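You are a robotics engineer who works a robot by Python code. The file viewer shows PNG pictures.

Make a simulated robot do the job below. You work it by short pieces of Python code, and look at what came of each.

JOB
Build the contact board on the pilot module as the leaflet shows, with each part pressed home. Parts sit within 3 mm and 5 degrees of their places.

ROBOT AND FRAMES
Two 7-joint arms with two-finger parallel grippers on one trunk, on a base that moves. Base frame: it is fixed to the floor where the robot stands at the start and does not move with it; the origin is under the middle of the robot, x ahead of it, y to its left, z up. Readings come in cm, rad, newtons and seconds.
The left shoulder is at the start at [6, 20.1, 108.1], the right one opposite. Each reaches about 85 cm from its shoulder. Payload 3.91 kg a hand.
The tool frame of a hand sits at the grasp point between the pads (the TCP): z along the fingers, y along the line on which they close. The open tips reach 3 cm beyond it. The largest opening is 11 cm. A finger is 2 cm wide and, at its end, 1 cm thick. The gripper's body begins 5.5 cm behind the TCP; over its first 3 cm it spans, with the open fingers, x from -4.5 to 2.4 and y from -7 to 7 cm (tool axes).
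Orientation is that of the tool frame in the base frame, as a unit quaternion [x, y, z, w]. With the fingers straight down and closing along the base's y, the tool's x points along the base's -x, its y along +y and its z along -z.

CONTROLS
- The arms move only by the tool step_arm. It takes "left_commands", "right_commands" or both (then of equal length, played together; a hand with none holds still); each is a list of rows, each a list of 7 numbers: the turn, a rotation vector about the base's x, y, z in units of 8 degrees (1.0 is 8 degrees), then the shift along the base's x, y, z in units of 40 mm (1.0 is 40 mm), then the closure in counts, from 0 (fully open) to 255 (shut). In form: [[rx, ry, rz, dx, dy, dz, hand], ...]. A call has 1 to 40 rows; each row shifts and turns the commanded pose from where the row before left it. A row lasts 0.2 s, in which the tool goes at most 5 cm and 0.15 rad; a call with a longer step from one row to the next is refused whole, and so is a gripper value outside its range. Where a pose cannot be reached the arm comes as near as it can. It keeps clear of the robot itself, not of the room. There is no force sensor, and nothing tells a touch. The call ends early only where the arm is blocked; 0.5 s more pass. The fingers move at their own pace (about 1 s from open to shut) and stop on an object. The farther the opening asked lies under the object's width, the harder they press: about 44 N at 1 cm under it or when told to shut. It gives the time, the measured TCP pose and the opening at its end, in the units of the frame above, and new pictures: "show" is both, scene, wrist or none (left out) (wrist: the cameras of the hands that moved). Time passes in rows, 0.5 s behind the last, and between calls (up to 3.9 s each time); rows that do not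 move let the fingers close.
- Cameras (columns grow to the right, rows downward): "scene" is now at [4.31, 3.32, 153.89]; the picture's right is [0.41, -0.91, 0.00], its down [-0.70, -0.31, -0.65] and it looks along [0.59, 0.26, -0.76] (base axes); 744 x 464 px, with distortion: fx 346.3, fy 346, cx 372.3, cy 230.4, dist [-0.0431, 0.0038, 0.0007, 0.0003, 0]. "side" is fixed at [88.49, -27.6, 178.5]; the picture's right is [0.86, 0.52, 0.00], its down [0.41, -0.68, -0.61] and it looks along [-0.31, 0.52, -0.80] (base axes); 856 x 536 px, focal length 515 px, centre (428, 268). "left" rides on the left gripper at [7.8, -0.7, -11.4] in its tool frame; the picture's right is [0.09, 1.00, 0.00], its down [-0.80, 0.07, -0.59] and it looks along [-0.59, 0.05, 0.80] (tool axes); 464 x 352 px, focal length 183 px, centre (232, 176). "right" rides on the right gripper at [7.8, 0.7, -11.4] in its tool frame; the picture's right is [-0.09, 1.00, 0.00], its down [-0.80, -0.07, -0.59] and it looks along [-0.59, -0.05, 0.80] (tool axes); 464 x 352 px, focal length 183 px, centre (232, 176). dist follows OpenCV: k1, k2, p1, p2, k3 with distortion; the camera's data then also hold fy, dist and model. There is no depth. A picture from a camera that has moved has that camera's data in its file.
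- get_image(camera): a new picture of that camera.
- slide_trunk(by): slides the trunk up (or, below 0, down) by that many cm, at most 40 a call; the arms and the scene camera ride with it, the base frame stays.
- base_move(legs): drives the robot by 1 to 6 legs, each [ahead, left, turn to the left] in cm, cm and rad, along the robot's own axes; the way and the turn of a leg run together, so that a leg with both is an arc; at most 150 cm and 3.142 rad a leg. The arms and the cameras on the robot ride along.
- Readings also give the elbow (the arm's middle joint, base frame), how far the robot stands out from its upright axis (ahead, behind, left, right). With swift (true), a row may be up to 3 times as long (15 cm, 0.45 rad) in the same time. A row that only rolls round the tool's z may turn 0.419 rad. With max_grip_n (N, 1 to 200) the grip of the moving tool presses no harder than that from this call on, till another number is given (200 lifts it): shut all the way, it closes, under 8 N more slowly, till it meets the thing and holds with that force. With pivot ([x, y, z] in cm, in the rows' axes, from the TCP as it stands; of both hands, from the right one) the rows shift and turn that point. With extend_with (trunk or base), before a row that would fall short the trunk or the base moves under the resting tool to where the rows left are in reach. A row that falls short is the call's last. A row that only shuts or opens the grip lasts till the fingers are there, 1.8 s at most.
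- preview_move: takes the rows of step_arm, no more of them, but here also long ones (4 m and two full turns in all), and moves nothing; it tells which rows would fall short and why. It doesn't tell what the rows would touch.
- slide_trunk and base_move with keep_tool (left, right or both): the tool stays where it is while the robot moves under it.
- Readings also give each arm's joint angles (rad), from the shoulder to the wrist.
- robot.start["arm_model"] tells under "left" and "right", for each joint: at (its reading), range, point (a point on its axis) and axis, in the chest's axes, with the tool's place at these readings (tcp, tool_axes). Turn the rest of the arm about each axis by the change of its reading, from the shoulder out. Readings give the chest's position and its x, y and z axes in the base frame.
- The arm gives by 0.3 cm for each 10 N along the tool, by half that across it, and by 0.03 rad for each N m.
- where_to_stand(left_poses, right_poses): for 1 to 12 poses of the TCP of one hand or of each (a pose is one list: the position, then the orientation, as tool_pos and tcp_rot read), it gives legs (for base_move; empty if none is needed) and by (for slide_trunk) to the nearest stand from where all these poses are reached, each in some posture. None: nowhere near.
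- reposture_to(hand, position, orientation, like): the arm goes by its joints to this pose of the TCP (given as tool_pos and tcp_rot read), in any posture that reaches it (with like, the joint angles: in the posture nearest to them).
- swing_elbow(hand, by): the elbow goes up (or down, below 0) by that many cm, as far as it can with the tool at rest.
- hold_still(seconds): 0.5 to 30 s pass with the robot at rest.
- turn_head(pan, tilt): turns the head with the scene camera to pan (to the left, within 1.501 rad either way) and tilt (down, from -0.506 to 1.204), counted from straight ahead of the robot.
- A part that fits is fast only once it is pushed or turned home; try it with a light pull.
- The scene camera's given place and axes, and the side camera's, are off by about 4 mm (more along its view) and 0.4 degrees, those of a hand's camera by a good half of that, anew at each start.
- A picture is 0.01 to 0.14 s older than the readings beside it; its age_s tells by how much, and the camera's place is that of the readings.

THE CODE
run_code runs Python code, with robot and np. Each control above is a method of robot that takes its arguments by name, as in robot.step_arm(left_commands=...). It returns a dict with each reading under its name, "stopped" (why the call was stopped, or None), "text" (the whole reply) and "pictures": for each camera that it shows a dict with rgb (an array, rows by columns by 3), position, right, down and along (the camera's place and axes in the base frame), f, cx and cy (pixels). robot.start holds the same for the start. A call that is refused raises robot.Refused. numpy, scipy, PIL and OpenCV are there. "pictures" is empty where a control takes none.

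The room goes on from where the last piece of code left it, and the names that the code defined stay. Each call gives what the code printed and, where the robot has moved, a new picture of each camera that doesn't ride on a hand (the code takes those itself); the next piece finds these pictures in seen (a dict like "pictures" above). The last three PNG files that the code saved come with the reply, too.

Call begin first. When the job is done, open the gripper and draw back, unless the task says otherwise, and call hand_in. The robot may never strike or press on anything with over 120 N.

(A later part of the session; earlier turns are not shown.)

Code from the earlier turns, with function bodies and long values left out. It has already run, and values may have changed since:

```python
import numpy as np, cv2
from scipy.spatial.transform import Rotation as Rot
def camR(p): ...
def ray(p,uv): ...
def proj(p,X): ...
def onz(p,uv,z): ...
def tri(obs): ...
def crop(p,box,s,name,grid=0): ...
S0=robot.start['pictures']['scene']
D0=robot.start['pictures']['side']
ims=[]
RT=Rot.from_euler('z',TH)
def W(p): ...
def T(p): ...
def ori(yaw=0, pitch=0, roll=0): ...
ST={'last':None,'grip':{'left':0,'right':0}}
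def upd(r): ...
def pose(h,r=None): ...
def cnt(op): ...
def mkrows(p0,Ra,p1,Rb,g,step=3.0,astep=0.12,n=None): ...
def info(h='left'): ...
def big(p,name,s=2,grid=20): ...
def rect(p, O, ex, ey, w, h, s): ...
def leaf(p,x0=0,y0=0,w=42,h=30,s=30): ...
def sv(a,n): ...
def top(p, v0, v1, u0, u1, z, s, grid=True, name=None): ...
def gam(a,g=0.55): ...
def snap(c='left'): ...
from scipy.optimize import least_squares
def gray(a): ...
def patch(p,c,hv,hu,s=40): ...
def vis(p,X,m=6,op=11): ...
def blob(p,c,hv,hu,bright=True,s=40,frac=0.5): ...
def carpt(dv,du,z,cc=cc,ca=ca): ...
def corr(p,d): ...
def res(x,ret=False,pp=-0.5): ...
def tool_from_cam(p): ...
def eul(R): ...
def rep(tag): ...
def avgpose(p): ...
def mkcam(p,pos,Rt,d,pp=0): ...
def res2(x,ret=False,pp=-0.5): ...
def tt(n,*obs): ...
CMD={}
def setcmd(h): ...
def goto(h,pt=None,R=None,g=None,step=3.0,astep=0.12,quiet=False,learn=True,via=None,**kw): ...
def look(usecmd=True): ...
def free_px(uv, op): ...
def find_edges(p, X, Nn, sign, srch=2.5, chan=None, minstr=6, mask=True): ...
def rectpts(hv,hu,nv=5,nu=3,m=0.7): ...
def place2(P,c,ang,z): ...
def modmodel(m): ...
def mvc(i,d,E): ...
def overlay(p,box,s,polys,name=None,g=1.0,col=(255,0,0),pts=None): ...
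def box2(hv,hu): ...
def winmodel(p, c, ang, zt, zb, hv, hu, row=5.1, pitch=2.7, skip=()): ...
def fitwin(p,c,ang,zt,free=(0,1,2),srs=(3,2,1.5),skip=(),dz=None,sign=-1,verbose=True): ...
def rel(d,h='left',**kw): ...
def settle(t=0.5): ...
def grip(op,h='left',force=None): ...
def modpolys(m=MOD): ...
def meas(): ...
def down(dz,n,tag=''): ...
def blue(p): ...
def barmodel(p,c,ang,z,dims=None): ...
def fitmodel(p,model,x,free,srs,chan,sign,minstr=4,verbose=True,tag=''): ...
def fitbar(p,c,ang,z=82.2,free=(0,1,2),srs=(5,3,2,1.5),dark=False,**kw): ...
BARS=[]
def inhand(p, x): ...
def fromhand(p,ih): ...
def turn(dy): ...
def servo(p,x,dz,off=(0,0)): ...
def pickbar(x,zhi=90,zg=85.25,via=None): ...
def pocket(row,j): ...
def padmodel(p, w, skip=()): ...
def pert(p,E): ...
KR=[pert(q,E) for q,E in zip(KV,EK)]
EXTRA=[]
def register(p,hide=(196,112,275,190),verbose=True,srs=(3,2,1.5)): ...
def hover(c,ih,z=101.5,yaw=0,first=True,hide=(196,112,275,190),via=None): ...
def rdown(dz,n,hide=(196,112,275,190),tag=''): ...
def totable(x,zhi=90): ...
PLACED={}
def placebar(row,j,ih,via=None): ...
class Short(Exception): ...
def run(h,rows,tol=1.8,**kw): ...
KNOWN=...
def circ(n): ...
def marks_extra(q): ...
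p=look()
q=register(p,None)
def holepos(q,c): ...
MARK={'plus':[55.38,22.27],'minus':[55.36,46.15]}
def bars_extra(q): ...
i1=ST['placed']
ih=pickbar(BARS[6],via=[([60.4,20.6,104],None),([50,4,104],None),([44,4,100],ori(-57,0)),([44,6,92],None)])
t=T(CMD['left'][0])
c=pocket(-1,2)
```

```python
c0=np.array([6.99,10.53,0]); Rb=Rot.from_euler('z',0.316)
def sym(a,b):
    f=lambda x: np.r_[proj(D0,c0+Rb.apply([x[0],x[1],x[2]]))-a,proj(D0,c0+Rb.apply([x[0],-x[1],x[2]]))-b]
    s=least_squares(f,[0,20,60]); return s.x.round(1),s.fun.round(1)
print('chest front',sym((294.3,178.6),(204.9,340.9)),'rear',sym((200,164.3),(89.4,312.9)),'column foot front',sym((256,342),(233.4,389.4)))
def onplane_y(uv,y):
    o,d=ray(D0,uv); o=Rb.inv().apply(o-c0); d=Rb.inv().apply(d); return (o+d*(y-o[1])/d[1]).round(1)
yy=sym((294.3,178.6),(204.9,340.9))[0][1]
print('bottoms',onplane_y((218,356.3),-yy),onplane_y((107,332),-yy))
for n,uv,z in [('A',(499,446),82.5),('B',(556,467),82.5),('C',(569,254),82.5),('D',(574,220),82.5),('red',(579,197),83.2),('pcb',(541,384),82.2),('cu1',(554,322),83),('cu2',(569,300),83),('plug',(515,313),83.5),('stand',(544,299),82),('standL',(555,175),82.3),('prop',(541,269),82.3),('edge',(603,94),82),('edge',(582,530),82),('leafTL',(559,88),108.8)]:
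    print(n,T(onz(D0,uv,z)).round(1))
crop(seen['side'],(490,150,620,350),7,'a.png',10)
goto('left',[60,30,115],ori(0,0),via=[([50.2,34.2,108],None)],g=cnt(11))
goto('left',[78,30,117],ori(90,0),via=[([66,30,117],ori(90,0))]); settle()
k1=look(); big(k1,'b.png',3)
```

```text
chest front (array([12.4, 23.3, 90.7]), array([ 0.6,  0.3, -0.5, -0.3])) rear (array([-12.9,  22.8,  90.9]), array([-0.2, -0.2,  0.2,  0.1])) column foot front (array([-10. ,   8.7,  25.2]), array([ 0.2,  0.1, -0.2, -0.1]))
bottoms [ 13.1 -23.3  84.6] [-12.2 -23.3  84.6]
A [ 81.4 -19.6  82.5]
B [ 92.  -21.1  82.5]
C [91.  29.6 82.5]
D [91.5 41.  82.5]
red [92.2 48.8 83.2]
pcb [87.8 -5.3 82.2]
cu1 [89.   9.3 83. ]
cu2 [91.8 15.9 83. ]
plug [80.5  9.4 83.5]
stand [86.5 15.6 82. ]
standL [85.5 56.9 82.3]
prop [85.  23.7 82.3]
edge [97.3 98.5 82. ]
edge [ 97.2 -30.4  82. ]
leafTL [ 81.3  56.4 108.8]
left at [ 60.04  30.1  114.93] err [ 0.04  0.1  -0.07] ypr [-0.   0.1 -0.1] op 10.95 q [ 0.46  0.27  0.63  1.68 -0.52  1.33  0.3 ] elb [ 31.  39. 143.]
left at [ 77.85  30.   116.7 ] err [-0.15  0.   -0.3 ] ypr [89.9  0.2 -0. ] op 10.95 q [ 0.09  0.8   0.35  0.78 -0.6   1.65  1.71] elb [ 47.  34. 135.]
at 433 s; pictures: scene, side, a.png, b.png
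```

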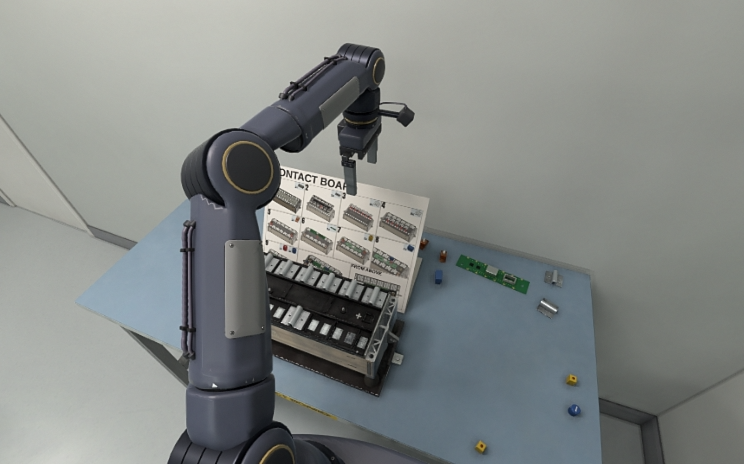

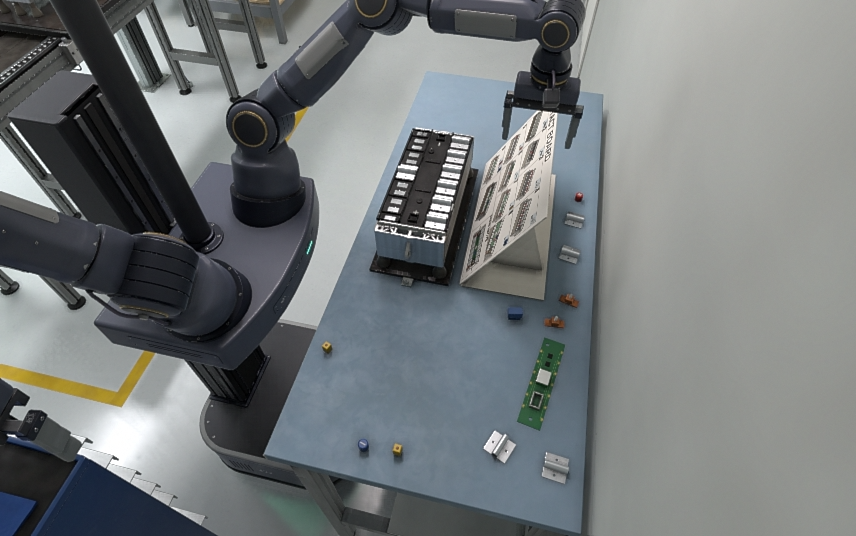

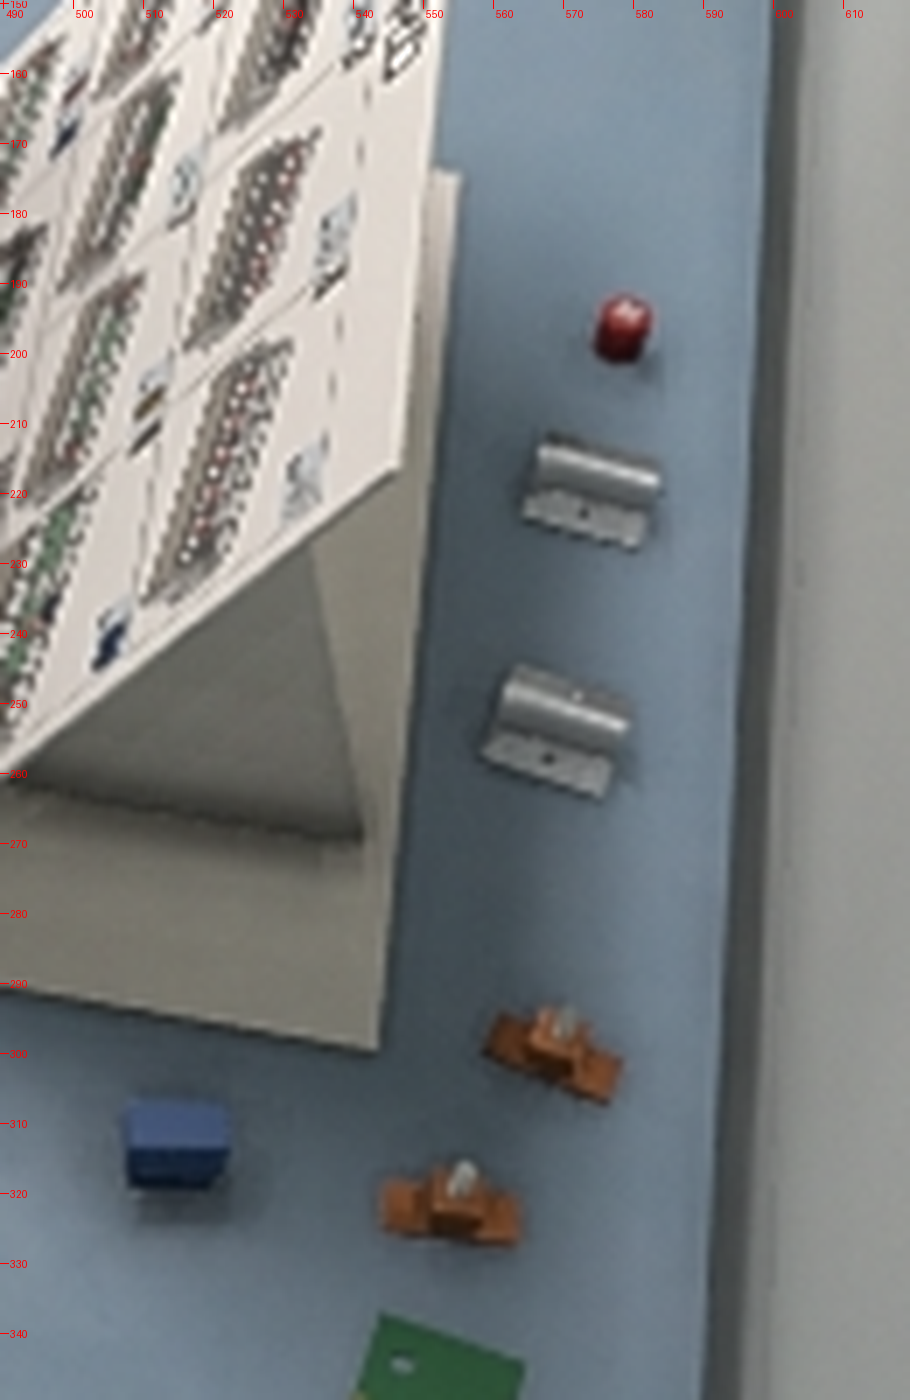

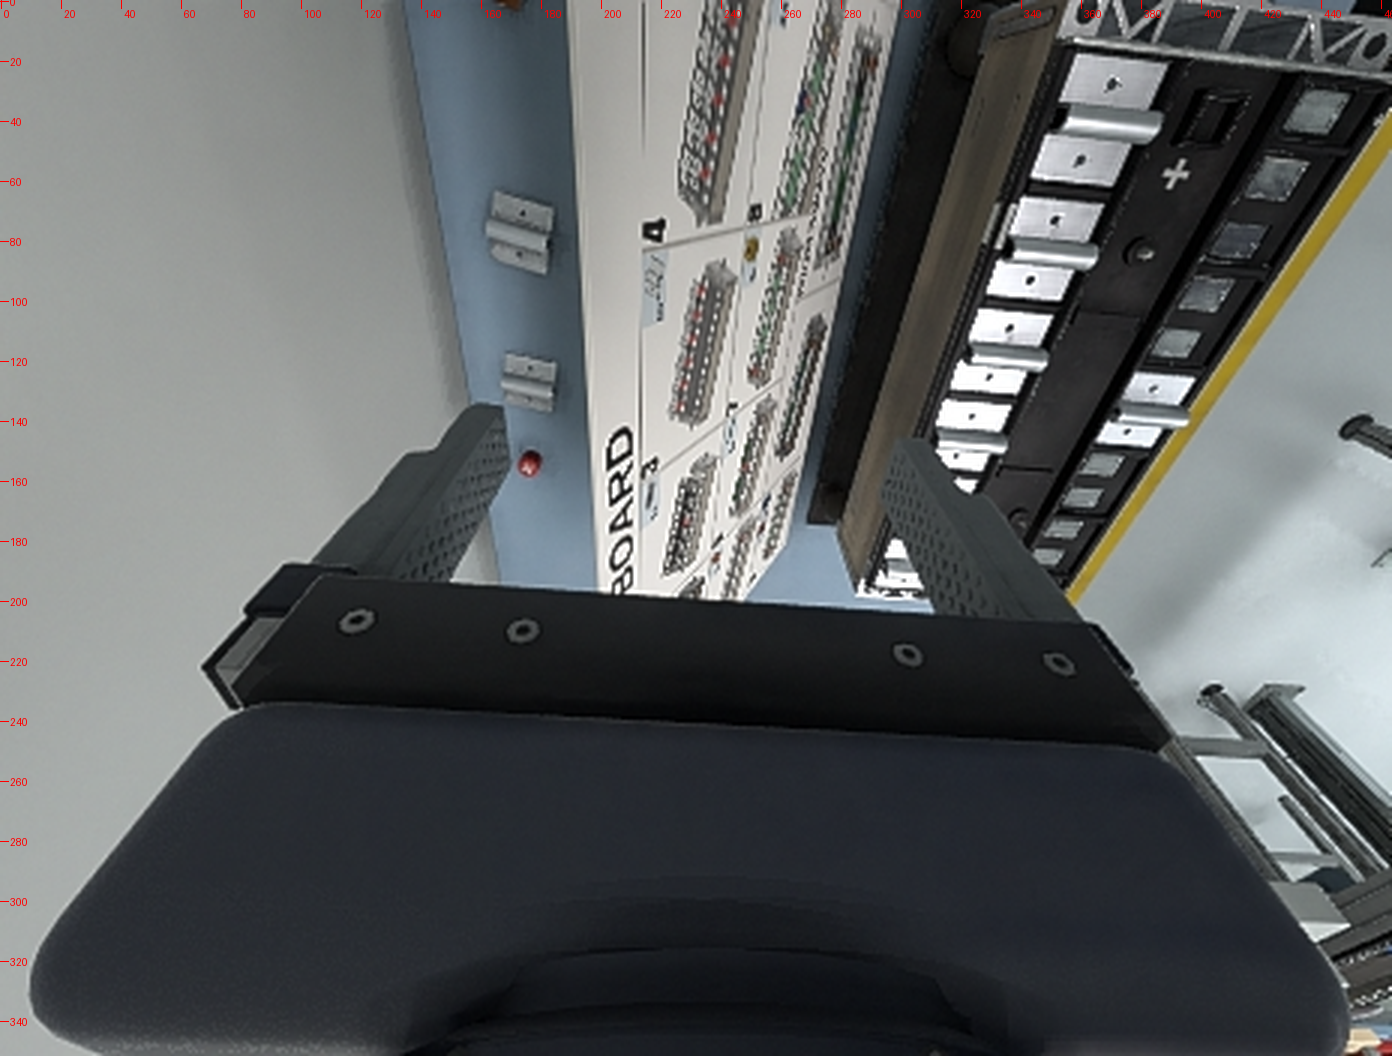

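```python
crop(seen['side'],(330,0,620,170),4.8,'a.png',10)
crop(ims[2],(400,130,600,290),6,'b.png',10)
for uv in [(510,163),(540,163)]: print('wall foot',T(onz(ims[2],uv,0)))
# leaflet top edge from two views
o,d=ray(k1,(192.5,60)); o2,d2=ray(k1,(198,180)); print(T(o),T(d),T(d2))
for z in (108,108.5,109,109.5): print(z,T(onz(k1,(191.3,60),z)),T(onz(k1,(198,180),z)),T(onz(D0,(546,217),z)),T(onz(S0,(352.5,106.5),z)),T(onz(p,(386,200),z)) if False else '')
xC=fitbar(k1,(91,29.8),np.radians(-6),srs=(4,3,2,1.5)); xD=fitbar(k1,(91.5,41.2),np.radians(0),srs=(4,3,2,1.5))
top(k1,84,99,22,54,82.2,40,name='c.png')
```

```text
wall foot [ 98.224 -71.041   0.   ]
wall foot [ 98.168 -86.743   0.   ]
[ 78.72   22.247 128.012] [ 0.172  0.09  -0.981] [ 0.128  0.619 -0.775]
108 [ 82.34   24.093 108.   ] [ 82.015  38.223 108.   ] [ 82.212  15.515 108.   ] [ 83.848  15.409 108.   ] 
108.5 [ 82.25   24.047 108.5  ] [ 81.933  37.824 108.5  ] [ 82.166  15.026 108.5  ] [ 82.991  15.261 108.5  ] 
109 [ 82.16   24.001 109.   ] [ 81.851  37.425 109.   ] [ 82.12   14.537 109.   ] [ 82.133  15.113 109.   ] 
109.5 [ 82.069  23.955 109.5  ] [ 81.768  37.025 109.5  ] [ 82.074  14.048 109.5  ] [ 81.275  14.965 109.5  ] 
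 fit [91.16 30.19] ang -10.30 z 82.20 [] n 38 rms 0.23
 fit [91.6  41.89] ang -8.08 z 82.20 [] n 28 rms 0.22
at 433 s; pictures: a.png, b.png, c.png
```

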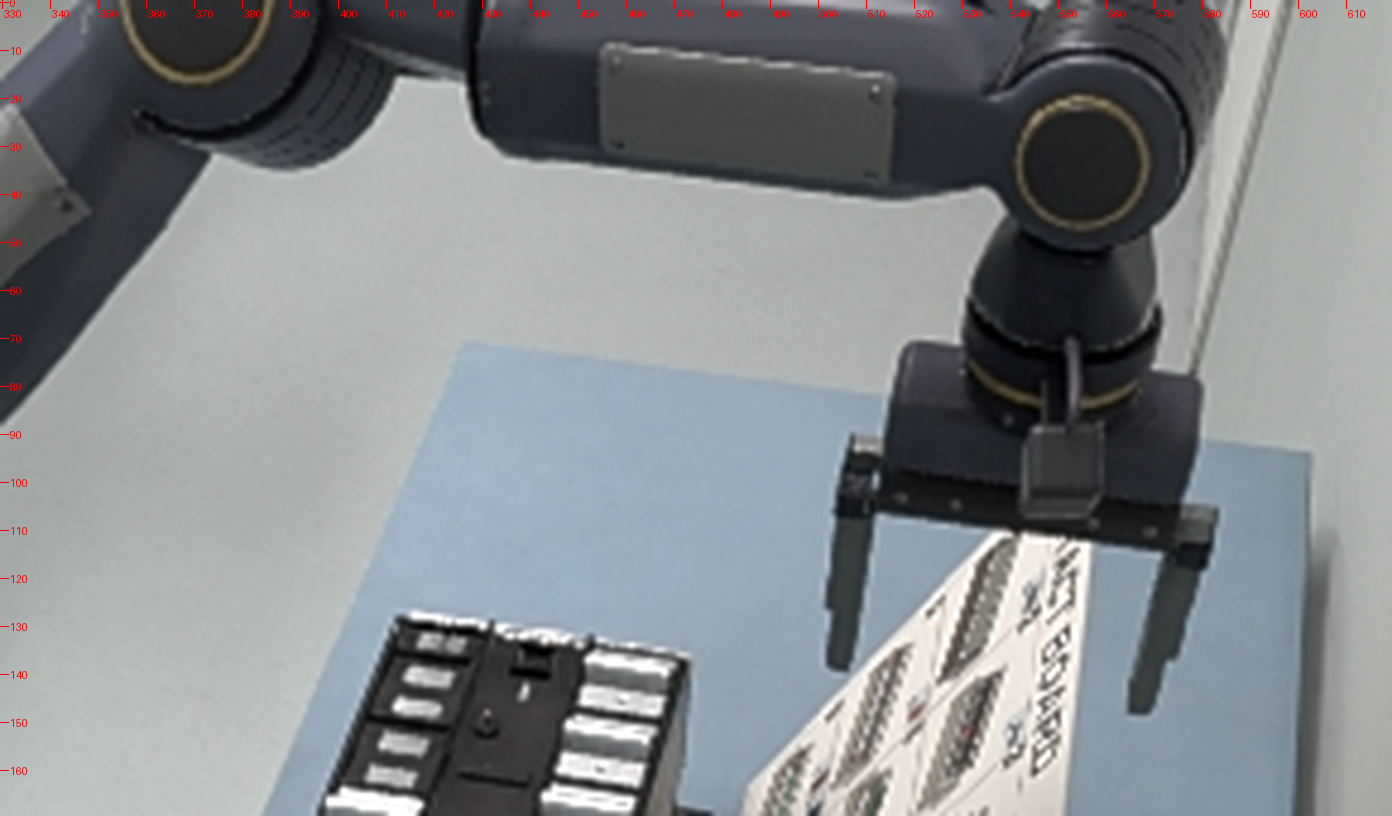

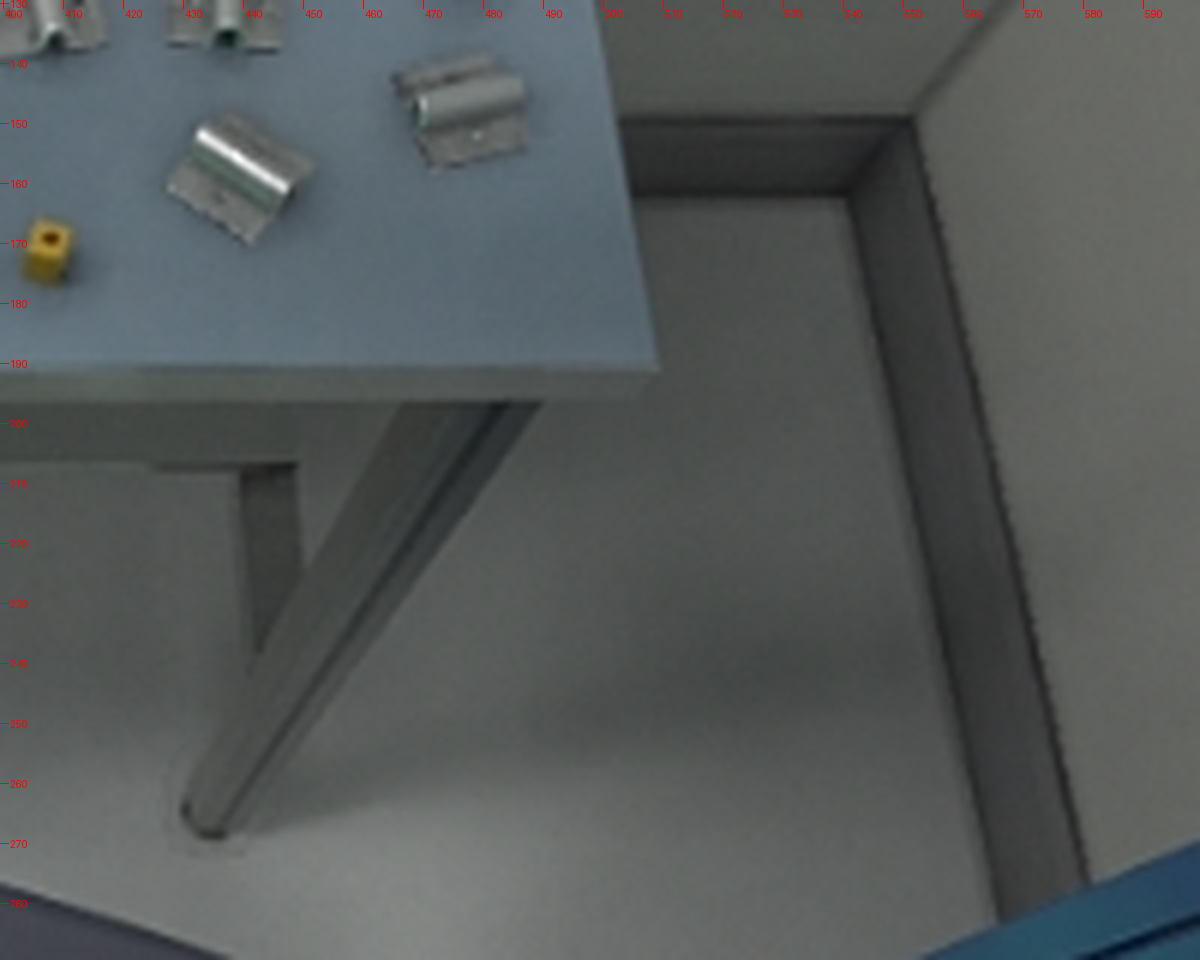

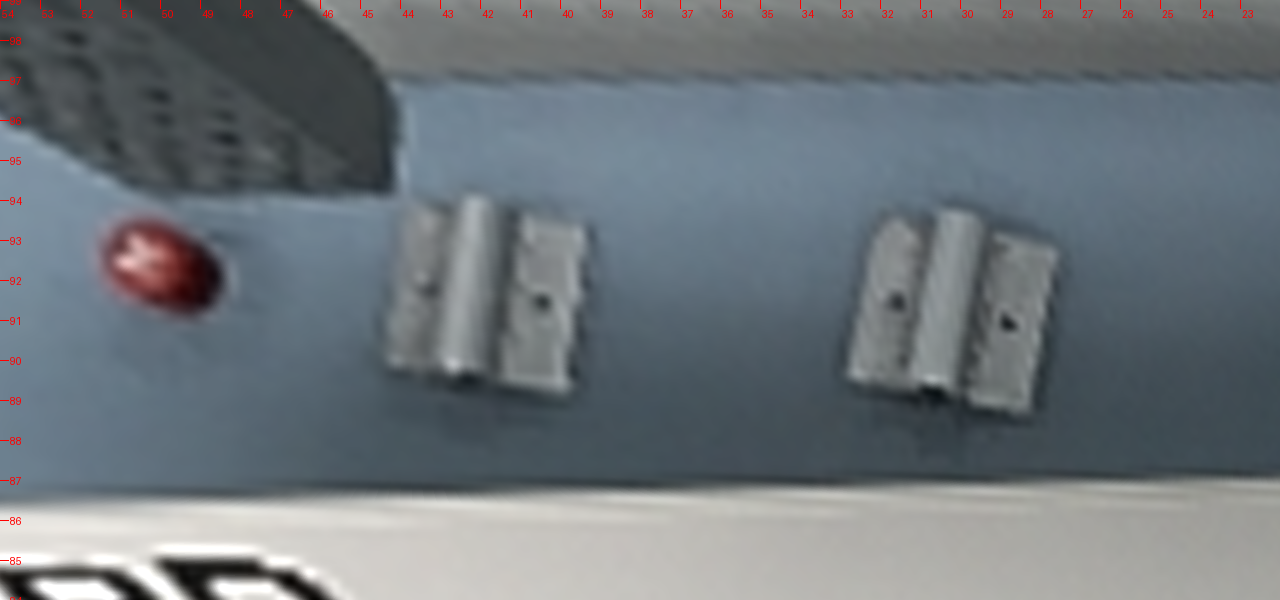

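```python
AM=robot.start['arm_model']
def fk(h,q):
    m=AM[h]; R=np.eye(3); t=np.zeros(3); pts=[];axs=[]
    for i in range(7):
        P=np.array(m['point'][i]); a=np.array(m['axis'][i]); a=a/np.linalg.norm(a)
        pts.append(R@P+t); axs.append(R@a)
        Ri=cv2.Rodrigues(a*(q[i]-m['at'][i]))[0]
        t=R@(P-Ri@P)+t; R=R@Ri
    return np.array(pts),np.array(axs),R@np.array(m['tcp'])+t,R@np.array(m['tool_axes']).T
def chest(r=None):
    r=r or ST['last']; return T(r['chest position']),RT.inv().as_matrix()@np.array(r['chest axes']).T
def armT(h='left',q=None,ch=None):
    c,Rc=ch or chest(); q=ST['last'][h+'_joint angles'] if q is None else q
    P,A,t,R=fk(h,q); return P@Rc.T+c,A@Rc.T,Rc@t+c,Rc@R
P,A,t,R=armT(); print(t,T(pose('left')[0]),P[[1,3,5]])
def gus(uv,u):
    o,d=ray(D0,uv); o=T(o); d=T(d); return o+d*(u-o[1])/d[1]
print('gusset',gus((541,269),23.7),gus((534,227),23.7))
# obstacle distances (table frame)
def d_box(X,lo,hi): 
    q=np.maximum(np.array(lo)-X,X-np.array(hi)); return np.linalg.norm(np.maximum(q,0),axis=1)+np.minimum(q.max(1),0)
def d_sheet(X):
    Y=X-np.array([67.5,15,82.6]); Y=np.c_[Y[:,0]+0.02*Y[:,1],Y[:,1],Y[:,2]]
    s=Y[:,0]*0.49+Y[:,2]*0.872; n=Y[:,0]*0.872-Y[:,2]*0.49
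    return d_box(np.c_[s,Y[:,1],n],[0,-0.3,-0.2],[30.4,42.0,0.4])
def d_gus(X):
    o=[]
    for u in(23.7,47.7):
        n=(X[:,0]-85.2)*0.95+(X[:,2]-82.3)*0.31; f=-((X[:,0]-67.5)*0.872-(X[:,2]-82.6)*0.49)
        o.append(np.hypot(np.maximum(np.maximum(n,f),0),np.maximum(np.abs(X[:,1]-u)-0.8,0)))
    return np.minimum(*o)
OBST={'sheet':d_sheet,'gusset':d_gus,'wall':lambda X:99.3-X[:,0],'module':lambda X:np.minimum(d_box(X,[47.5,16.1,82],[63.2,52.3,97.8]),d_box(X,[54.5,13,85],[56.2,55.5,93]))}
def handpts(op=3.0):
    H=[]
    yy=max(5.8,op/2+1.6)
    for x in(-4.5,-1,2.4):
        for y in(-5.4,0,5.4):
            for z in(-5.5,-8.5,-11.8): H.append([x,y,z,0.2])
    for x in(-1.5,2.4):
        for y in(-yy,yy):
            for z in(-5.5,-8.5): H.append([x,y,z,0.2])
    for s in(-1,1):
        for z in(-4,-1,2): H.append([0,s*(op/2+0.7),z,1.1])
    H+=[[8.6,-0.7,-12.4,2.4],[5.5,-0.3,-13.5,1.8],[0,0,-13.5,3.8],[0,0,-16.5,3.6]]
    return np.array(H)
def spheres(S,E,Wr,tcp,R,op=3.0):
    H=handpts(op); X=[H[:,:3]@R.T+tcp]; r=[H[:,3]]
    X.append(Wr+np.linspace(0,1,16)[:,None]*(E-Wr)); r.append(np.r_[4.5,np.full(13,4.0),5.5,6])
    X.append(E+np.linspace(0,1,8)[:,None]*(S-E)); r.append(np.full(8,6.0))
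    return np.vstack(X),np.concatenate(r)
def clear(S,E,Wr,tcp,R,op=3.0,keys=None):
    X,r=spheres(S,E,Wr,tcp,R,op); return {k:float((f(X)-r).min()) for k,f in OBST.items() if keys is None or k in keys}
def clearnow(op=None):
    P,A,t,R=armT(); dt=T(pose('left')[0])-t
    return {k:round(v,1) for k,v in clear(P[1],P[3]+dt*0.5,P[5]+dt,t+dt,R,ST['last']['left_opening']).items()}
print(clearnow())
def elbows(S,Wr,phis):
    d=Wr-S; L=np.linalg.norm(d); a,b=33.8,31.2
    if L>a+b-0.8: return None
    n=d/L; x=(a*a-b*b+L*L)/(2*L); rr=np.sqrt(a*a-x*x)
    up=np.array([0,0,1.])-n*n[2]; up/=np.linalg.norm(up); lf=np.cross(up,n)
    return [S+n*x+rr*(np.cos(f)*up+np.sin(f)*lf) for f in np.radians(phis)]
def poly(c,hd,P): return place2(np.array(P,float),c,np.radians(hd),0)[:,:2]
def dense(P,n=12):
    P=np.array(P,float); return np.vstack([P[i]+np.linspace(0,1,n,endpoint=False)[:,None]*(P[(i+1)%len(P)]-P[i]) for i in range(len(P))])
CH=dense([(-13.2,-23.5),(13,-23.5),(16.3,-12),(17.8,0),(16.3,12),(13,23.5),(-13.2,23.5)]); BS=dense([(-29,-23),(30,-23),(30,23),(-29,23)]); COL=dense([(-29,-11),(-8,-11),(-8,11),(-29,11)])
def baseclear(c,hd):
    ch=np.c_[poly(c,hd,CH),np.full(len(CH),93)]; bs=np.c_[poly(c,hd,BS),np.full(len(BS),15)]; col=poly(c,hd,COL)
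    legs=min(d_box(bs,[41.5,u-2.3,0],[96,u+2.3,80]).min() for u in(-28,96))
    return dict(module=OBST['module'](ch).min(),legs=legs,stretch=65-bs[:,0].max(),col=39.2-col[:,0].max(),cab=d_box(bs,[-50,-88,0],[18.5,-37.5,97]).min())
def shoulder(c,hd,z=114.3): return np.r_[poly(c,hd,[(5.87,20.05)])[0],z]
def Rtool(yaw,pitch=0,roll=0): return (RT.inv()*ori(yaw,pitch,roll)).as_matrix()
for nm,tg,yaw in [('C',(91.16,30.19,85.25),-10),('D',(91.6,41.89,85.25),-8),('red',(92,49.4,85.6),0)]:
    best=[]
    R=Rtool(yaw); tg=np.array(tg); Wr=tg-20.5*R[:,2]
    for hd in range(-100,1,10):
        for u in range(0,84,3):
            vs=[v for v in np.arange(14,42,1.0) if min(baseclear((v,u),hd).values())>2]
            if not vs: continue
            v=max(vs); S=shoulder((v,u),hd); Es=elbows(S,Wr,(-20,0,20,40))
            if Es is None: continue
            cl=[clear(S,E,Wr,tg,R,keys=('sheet',))['sheet'] for E in Es]
            best.append((round(cl[1],1),np.round(cl,1),(v,u,hd),S.round(1)))
    best.sort(key=lambda b:-b[0]); print(nm)
    for b in best[:5]+[b for b in best if b[2][1]<45][:3]: print('  ',b)
```

```text
[ 77.927  29.866 116.918] [ 77.889  30.031 116.69 ] [[ 22.934  23.927 113.611]
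 [ 47.034  34.009 135.053]
 [ 77.866  29.794 137.418]]
gusset [84.956 23.7   82.298] [81.072 23.7   96.033]
{'sheet': 4.8, 'gusset': 9.5, 'wall': 14.1, 'module': 17.8}
C
   (0.8, array([ 1.2,  0.8,  0. , -1.2]), (np.float64(25.0), 3, -60), array([ 45.3,   7.9, 114.3]))
   (0.8, array([ 1.1,  0.8,  0.1, -1.1]), (np.float64(24.0), 6, -60), array([ 44.3,  10.9, 114.3]))
   (0.8, array([ 1.1,  0.8,  0.1, -1. ]), (np.float64(25.0), 3, -50), array([ 44.1,  11.4, 114.3]))
   (0.7, array([ 0.5,  0.7,  0.4, -0.4]), (np.float64(21.0), 33, -90), array([ 41. ,  27.1, 114.3]))
   (0.7, array([ 0.4,  0.7,  0.5, -0.2]), (np.float64(21.0), 36, -90), array([ 41. ,  30.1, 114.3]))
   (0.8, array([ 1.2,  0.8,  0. , -1.2]), (np.float64(25.0), 3, -60), array([ 45.3,   7.9, 114.3]))
   (0.8, array([ 1.1,  0.8,  0.1, -1.1]), (np.float64(24.0), 6, -60), array([ 44.3,  10.9, 114.3]))
   (0.8, array([ 1.1,  0.8,  0.1, -1. ]), (np.float64(25.0), 3, -50), array([ 44.1,  11.4, 114.3]))
D
   (1.8, array([0.8, 1.8, 2.4, 2.6]), (np.float64(28.0), 63, -60), array([ 48.3,  67.9, 114.3]))
   (1.7, array([0.8, 1.7, 2.2, 2.2]), (np.float64(26.0), 63, -70), array([ 46.8,  64.3, 114.3]))
   (1.5, array([0.5, 1.5, 2.2, 2.4]), (np.float64(28.0), 66, -60), array([ 48.3,  70.9, 114.3]))
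   (1.3, array([0.4, 1.3, 1.8, 1.8]), (np.float64(25.0), 66, -70), array([ 45.8,  67.3, 114.3]))
   (1.3, array([0.4, 1.3, 1.8, 1.7]), (np.float64(25.0), 60, -60), array([ 45.3,  64.9, 114.3]))
   (1.0, array([ 0.9,  1. ,  0.7, -0.3]), (np.float64(21.0), 42, -90), array([ 41. ,  36.1, 114.3]))
   (1.0, array([ 0.9,  1. ,  0.6, -0.3]), (np.float64(20.0), 39, -80), array([ 40.8,  36.7, 114.3]))
   (1.0, array([ 0.8,  1. ,  0.7, -0.2]), (np.float64(20.0), 42, -80), array([ 40.8,  39.7, 114.3]))
red
   (2.8, array([1.9, 2.8, 3.2, 3.2]), (np.float64(28.0), 63, -60), array([ 48.3,  67.9, 114.3]))
   (2.6, array([1.8, 2.6, 2.9, 2.7]), (np.float64(26.0), 63, -70), array([ 46.8,  64.3, 114.3]))
   (2.6, array([1.6, 2.6, 3.1, 3.2]), (np.float64(28.0), 66, -60), array([ 48.3,  70.9, 114.3]))
   (2.3, array([1.4, 2.3, 2.6, 2.5]), (np.float64(25.0), 66, -70), array([ 45.8,  67.3, 114.3]))
   (2.3, array([1.5, 2.3, 2.6, 2.3]), (np.float64(25.0), 60, -60), array([ 45.3,  64.9, 114.3]))
   (1.4, array([ 1.4,  1.4,  0.9, -0.2]), (np.float64(20.0), 42, -80), array([ 40.8,  39.7, 114.3]))
   (1.3, array([ 1.4,  1.3,  0.8, -0.4]), (np.float64(21.0), 42, -90), array([ 41. ,  36.1, 114.3]))
   (1.2, array([ 1.2,  1.2,  0.6, -0.6]), (np.float64(21.0), 39, -90), array([ 41. ,  33.1, 114.3]))
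at 433 s; pictures: none, as the robot has not moved
```

```python
def basepose():
    r=ST['last']; c,Rc=chest(); x,y,hd=r['robot x, y, heading']
    return T([x,y,0])[:2],np.degrees(np.arctan2(Rc[1,0],Rc[0,0]))
def pathclear(wps):
    c,hd=basepose(); m={}
    for (v,u,h) in wps:
        for s_ in np.linspace(0,1,15):
            b=baseclear(c+s_*(np.array([v,u])-c),hd+s_*(h-hd))
            for k in b: m[k]=min(m.get(k,99),round(float(b[k]),1))
        c,hd=np.array([v,u],float),h
    return m
def drive(wps,margin=1.2,**kw):
    m=pathclear(wps); print('path clearance',m); assert min(m.values())>margin
    for (v,u,h) in wps:
        c,hd=basepose(); d=np.array([v,u])-c; a=np.radians(hd); legs=[]
        if np.linalg.norm(d)>0.4: legs.append([float(d[0]*np.cos(a)+d[1]*np.sin(a)),float(-d[0]*np.sin(a)+d[1]*np.cos(a)),0.0])
        if abs(h-hd)>0.7: legs.append([0.0,0.0,float(np.radians(h-hd))])
        if not legs: continue
        r=upd(robot.base_move(legs=legs,**kw))
        extra={k:r[k] for k in r if k not in KNOWN}
        if r['stopped'] or extra: print(r['stopped'],extra)
        assert not r['stopped']
    settle(); c,hd=basepose(); print('base',c.round(1),round(hd,1),{k:round(float(x),1) for k,x in baseclear(c,hd).items()},'trunk',chest()[0][2])
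    CMD.pop('right',None); setcmd('left')
print(basepose())
print('conveyor legs',[T(onz(D0,uv,0)).round(0) for uv in [(78,303),(8,290),(185,90),(236,100),(263,67),(148,85)]])
print(pathclear([(15,8,0),(15,8,-55),(22,4,-55)]))
goto('left',[62,22,112],ori(20,0),via=[([66,30,117],None)])
goto('left',[55,18,106],ori(0,0))
r=upd(robot.slide_trunk(by=0.8)); setcmd('left'); print(r['trunk travel left (down, up)'],clearnow())
drive([(15,8,0),(15,8,-55),(22,4,-55)])
info(); info('right'); print(clearnow())
r=upd(robot.turn_head(pan=0.75,tilt=0.85))
```

```text
(array([16.937,  3.679]), np.float64(0.16547789204468494))
conveyor legs [array([-92.,  28.,   0.]), array([-125.,   27.,    0.]), array([-125.,  175.,    0.]), array([-92., 173.,   0.]), array([-91., 208.,   0.]), array([-150.,  175.,    0.])]
{'module': 4.4, 'legs': 5.2, 'stretch': 7.0, 'col': 12.8, 'cab': 4.2}
left at [ 62.14  22.01 111.9 ] err [ 0.14  0.01 -0.1 ] ypr [19.9  0.1 -0.1] op 10.95 q [ 0.25  0.43  0.61  1.68 -0.6   1.28  0.9 ] elb [ 36.  38. 141.]
left at [ 55.07  17.93 105.9 ] err [ 0.07 -0.07 -0.1 ] ypr [ 0.1  0.1 -0. ] op 10.95 q [ 0.23  0.41  0.66  2.   -0.66  1.06  0.81] elb [ 36.  38. 142.]
[-58.7, 0.3] {'sheet': 20.3, 'gusset': 20.6, 'wall': 39.6, 'module': 5.7}
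path clearance {'module': 4.4, 'legs': 5.2, 'stretch': 7.0, 'col': 12.8, 'cab': 4.2}
base [22.1  4. ] -55.1 {'module': 4.3, 'legs': 5.5, 'stretch': 6.9, 'col': 12.7, 'cab': 4.1} trunk 114.17
left T [ 55.486 -19.556 106.59 ] yaw -55.07 pitch 0.15 roll -0.07 open 10.95 q [0.255, 0.414, 0.688, 2.004, -0.67, 1.072, 0.815] elb [ 61.2   7.5 142. ]
right T [-11.397 -35.369 127.89 ] yaw -134.95 pitch 0.04 roll -0.16 open 11.01 q [-0.094, -0.541, -0.56, 1.576, -0.621, 1.82, 0.749] elb [-10.5  -5.2 140.7]
{'sheet': 30.6, 'gusset': 32.1, 'wall': 32.3, 'module': 12.2}
at 446 s; pictures: scene, side
```

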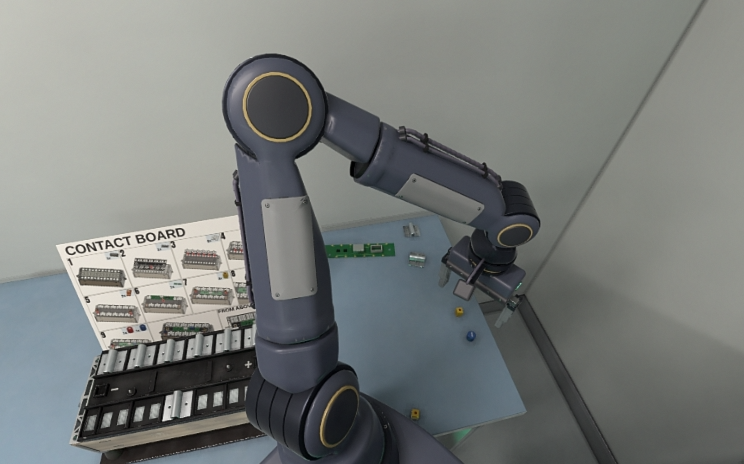

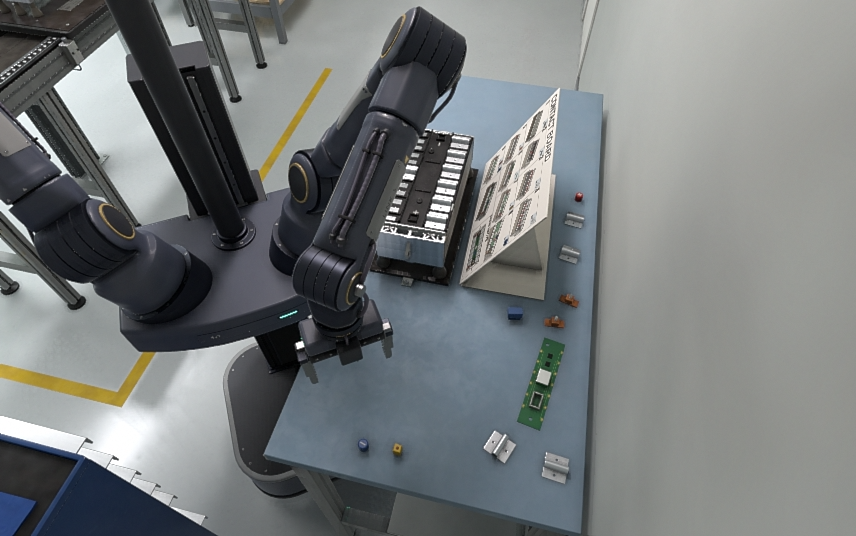

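```python
goto('left',[78,-30,104],ori(-80,0)); settle(); w1=look(); big(w1,'a.png',3); print(clearnow())
goto('left',[88,-14,97],ori(0,0),via=[([80,-20,102],ori(-30,0))]); settle(); f1=look(); print(clearnow())
top(f1,74,99,-30,4,82.2,40,name='b.png')
goto('left',[88,2,95],ori(0,0)); settle(); f2=look(); print(clearnow())
top(f2,74,99,-16,20,82.2,38,name='c.png')
```

```text
left at [ 77.86 -30.06 103.84] err [-0.14 -0.06 -0.16] ypr [-80.   -0.1   0.1] op 10.95 q [ 0.35  0.88  0.61  1.13 -0.84  1.35 -0.11] elb [ 69.  -1. 131.]
{'sheet': 23.7, 'gusset': 26.7, 'wall': 14.0, 'module': 12.3}
left at [ 88.01 -13.99  97.15] err [0.01 0.01 0.15] ypr [-0.   0.1 -0.1] op 10.95 q [ 0.63  0.76  0.35  1.29 -0.65  1.08  0.88] elb [ 70.   7. 132.]
{'sheet': 20.1, 'gusset': 21.0, 'wall': 6.6, 'module': 12.3}
left at [87.85  2.   95.22] err [-0.15 -0.    0.22] ypr [-0.2  0.1 -0.2] op 10.95 q [ 0.98  0.58  0.35  1.55 -0.59  0.89  0.6 ] elb [ 68.  16. 135.]
{'sheet': 7.2, 'gusset': 14.0, 'wall': 6.8, 'module': 12.1}
at 455 s; pictures: scene, side, a.png, b.png, c.png
```

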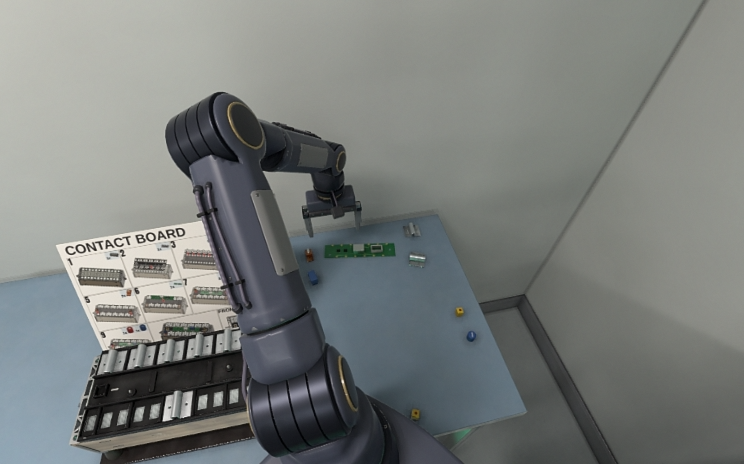

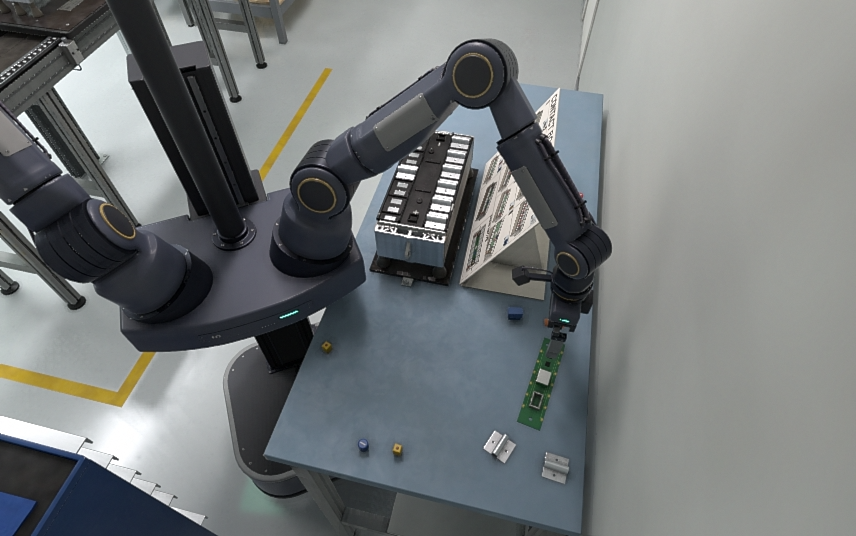

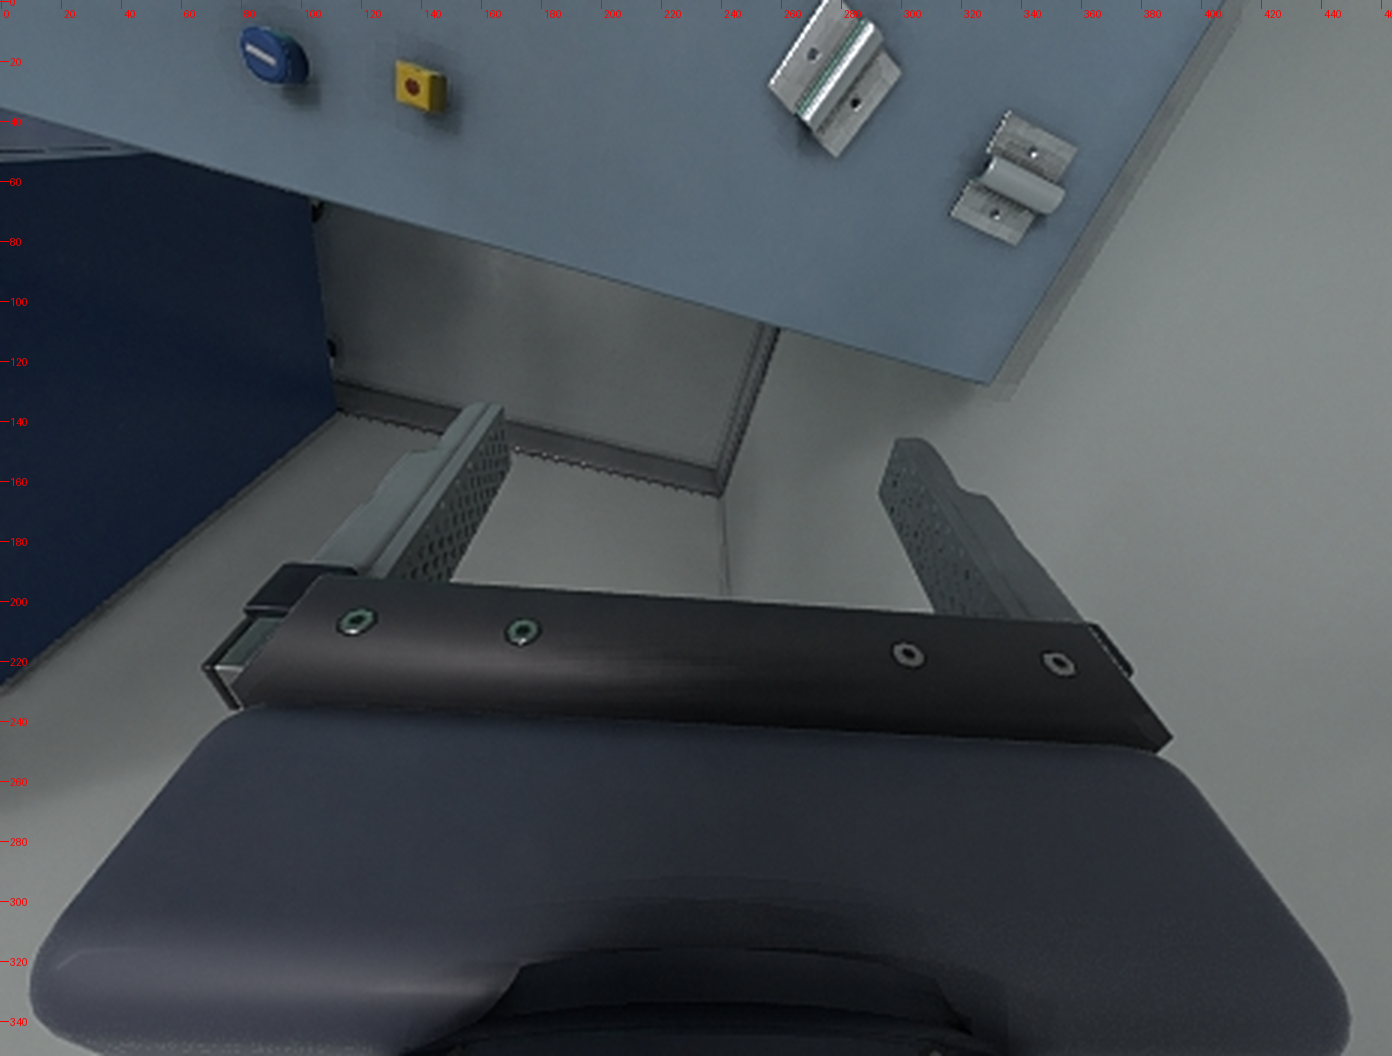

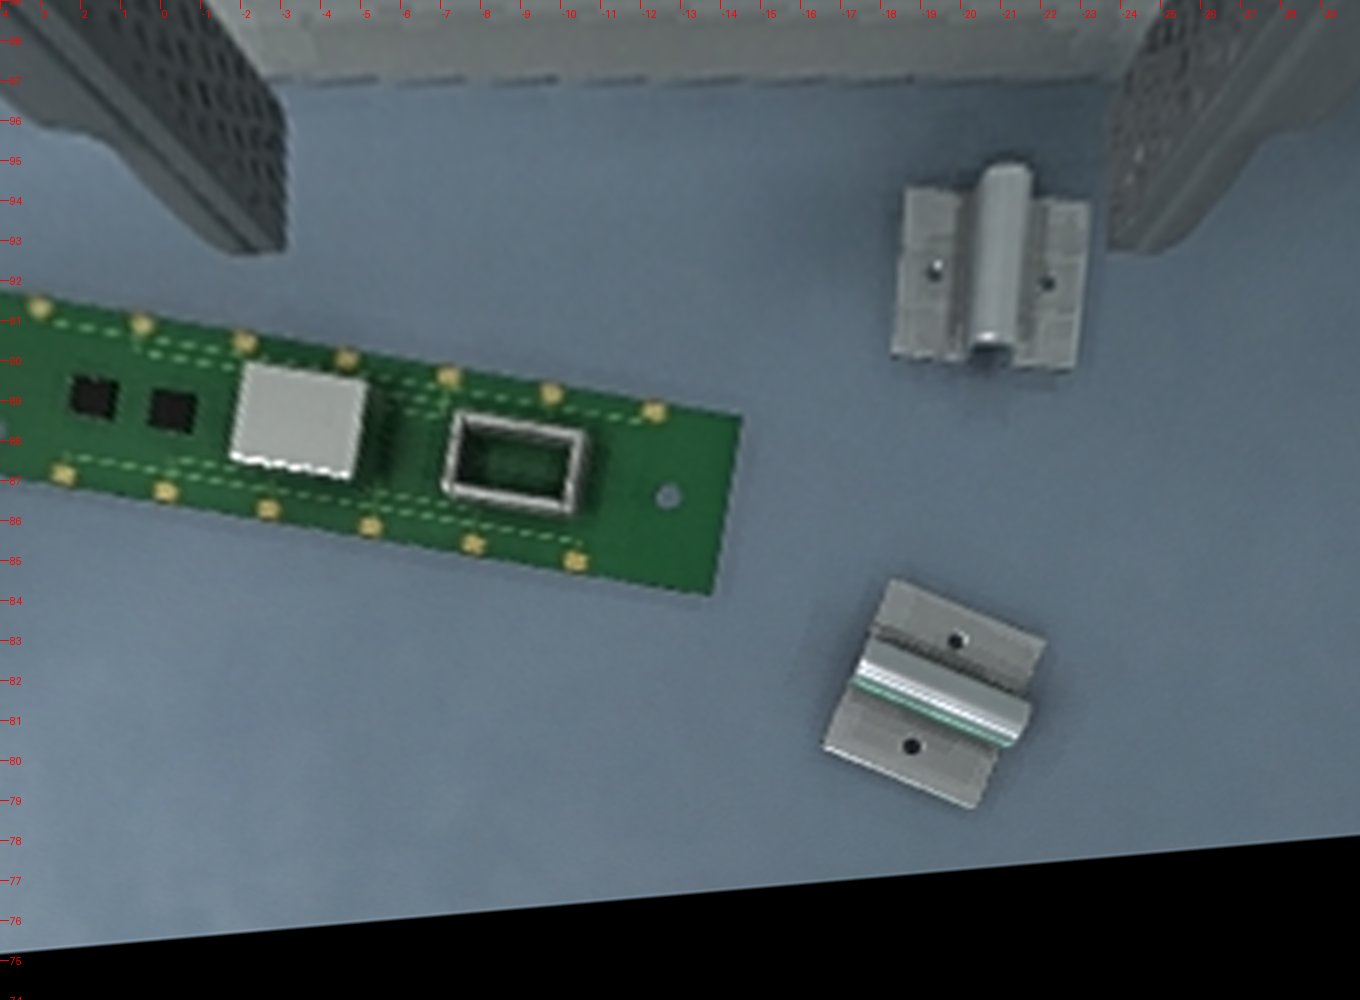

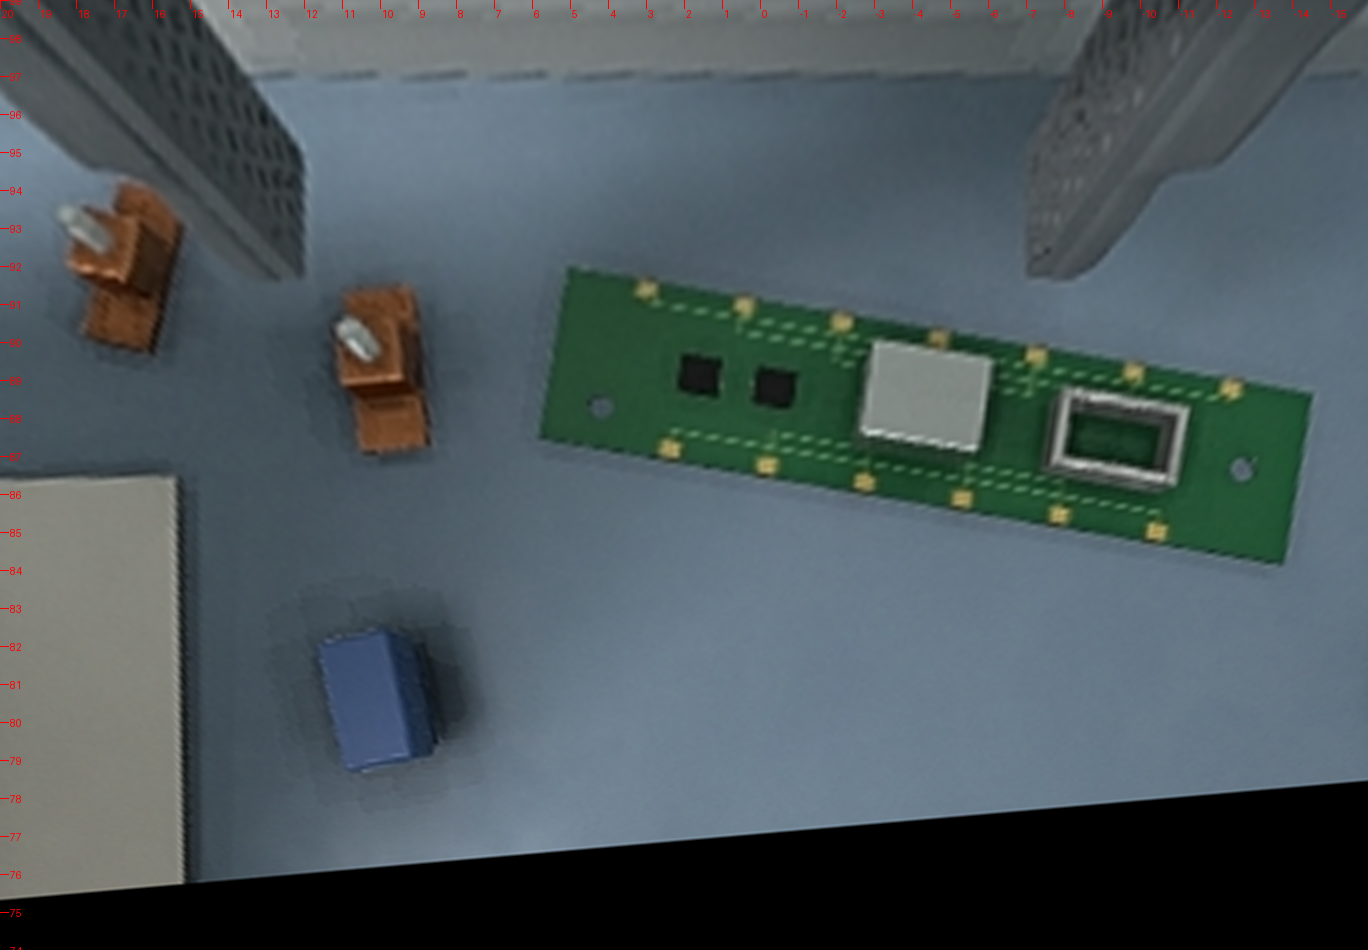

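```python
crop(gam(w1['rgb']),(215,95,285,180),12,'b.png',5)
for uv in [(238.7,156),(253.5,107.5)]: print('foot',T(onz(w1,uv,0)))
for uv in [(240,164.5),(259.5,109)]: print('top',T(onz(w1,uv,10)))
xA=fitbar(f1,(81.65,-19.35),np.radians(68)); xB=fitbar(f1,(92.1,-20.75),np.radians(-5))
R=Rtool(np.degrees(xB[2])); tg=np.array([xB[0],xB[1],85.25]); S=armT()[0][1]; Wr=tg-20.5*R[:,2]; print(np.linalg.norm(S-Wr),clear(S,elbows(S,Wr,[0])[0],Wr,tg,R))
```

```text
foot [ 98.48  -86.311   0.   ]
foot [ 97.562 -51.051   0.   ]
top [ 99.256 -86.975  10.   ]
top [ 99.202 -48.484  10.   ]
 fit [ 81.64 -19.34] ang 67.39 z 82.20 [] n 38 rms 0.09
 fit [ 92.07 -20.78] ang -4.80 z 82.20 [] n 31 rms 0.12
59.54846170483188 {'sheet': 22.208328727340742, 'gusset': 28.073810025098595, 'wall': 2.094662148326182, 'module': 12.131606952832673}
at 455 s; pictures: b.png
```

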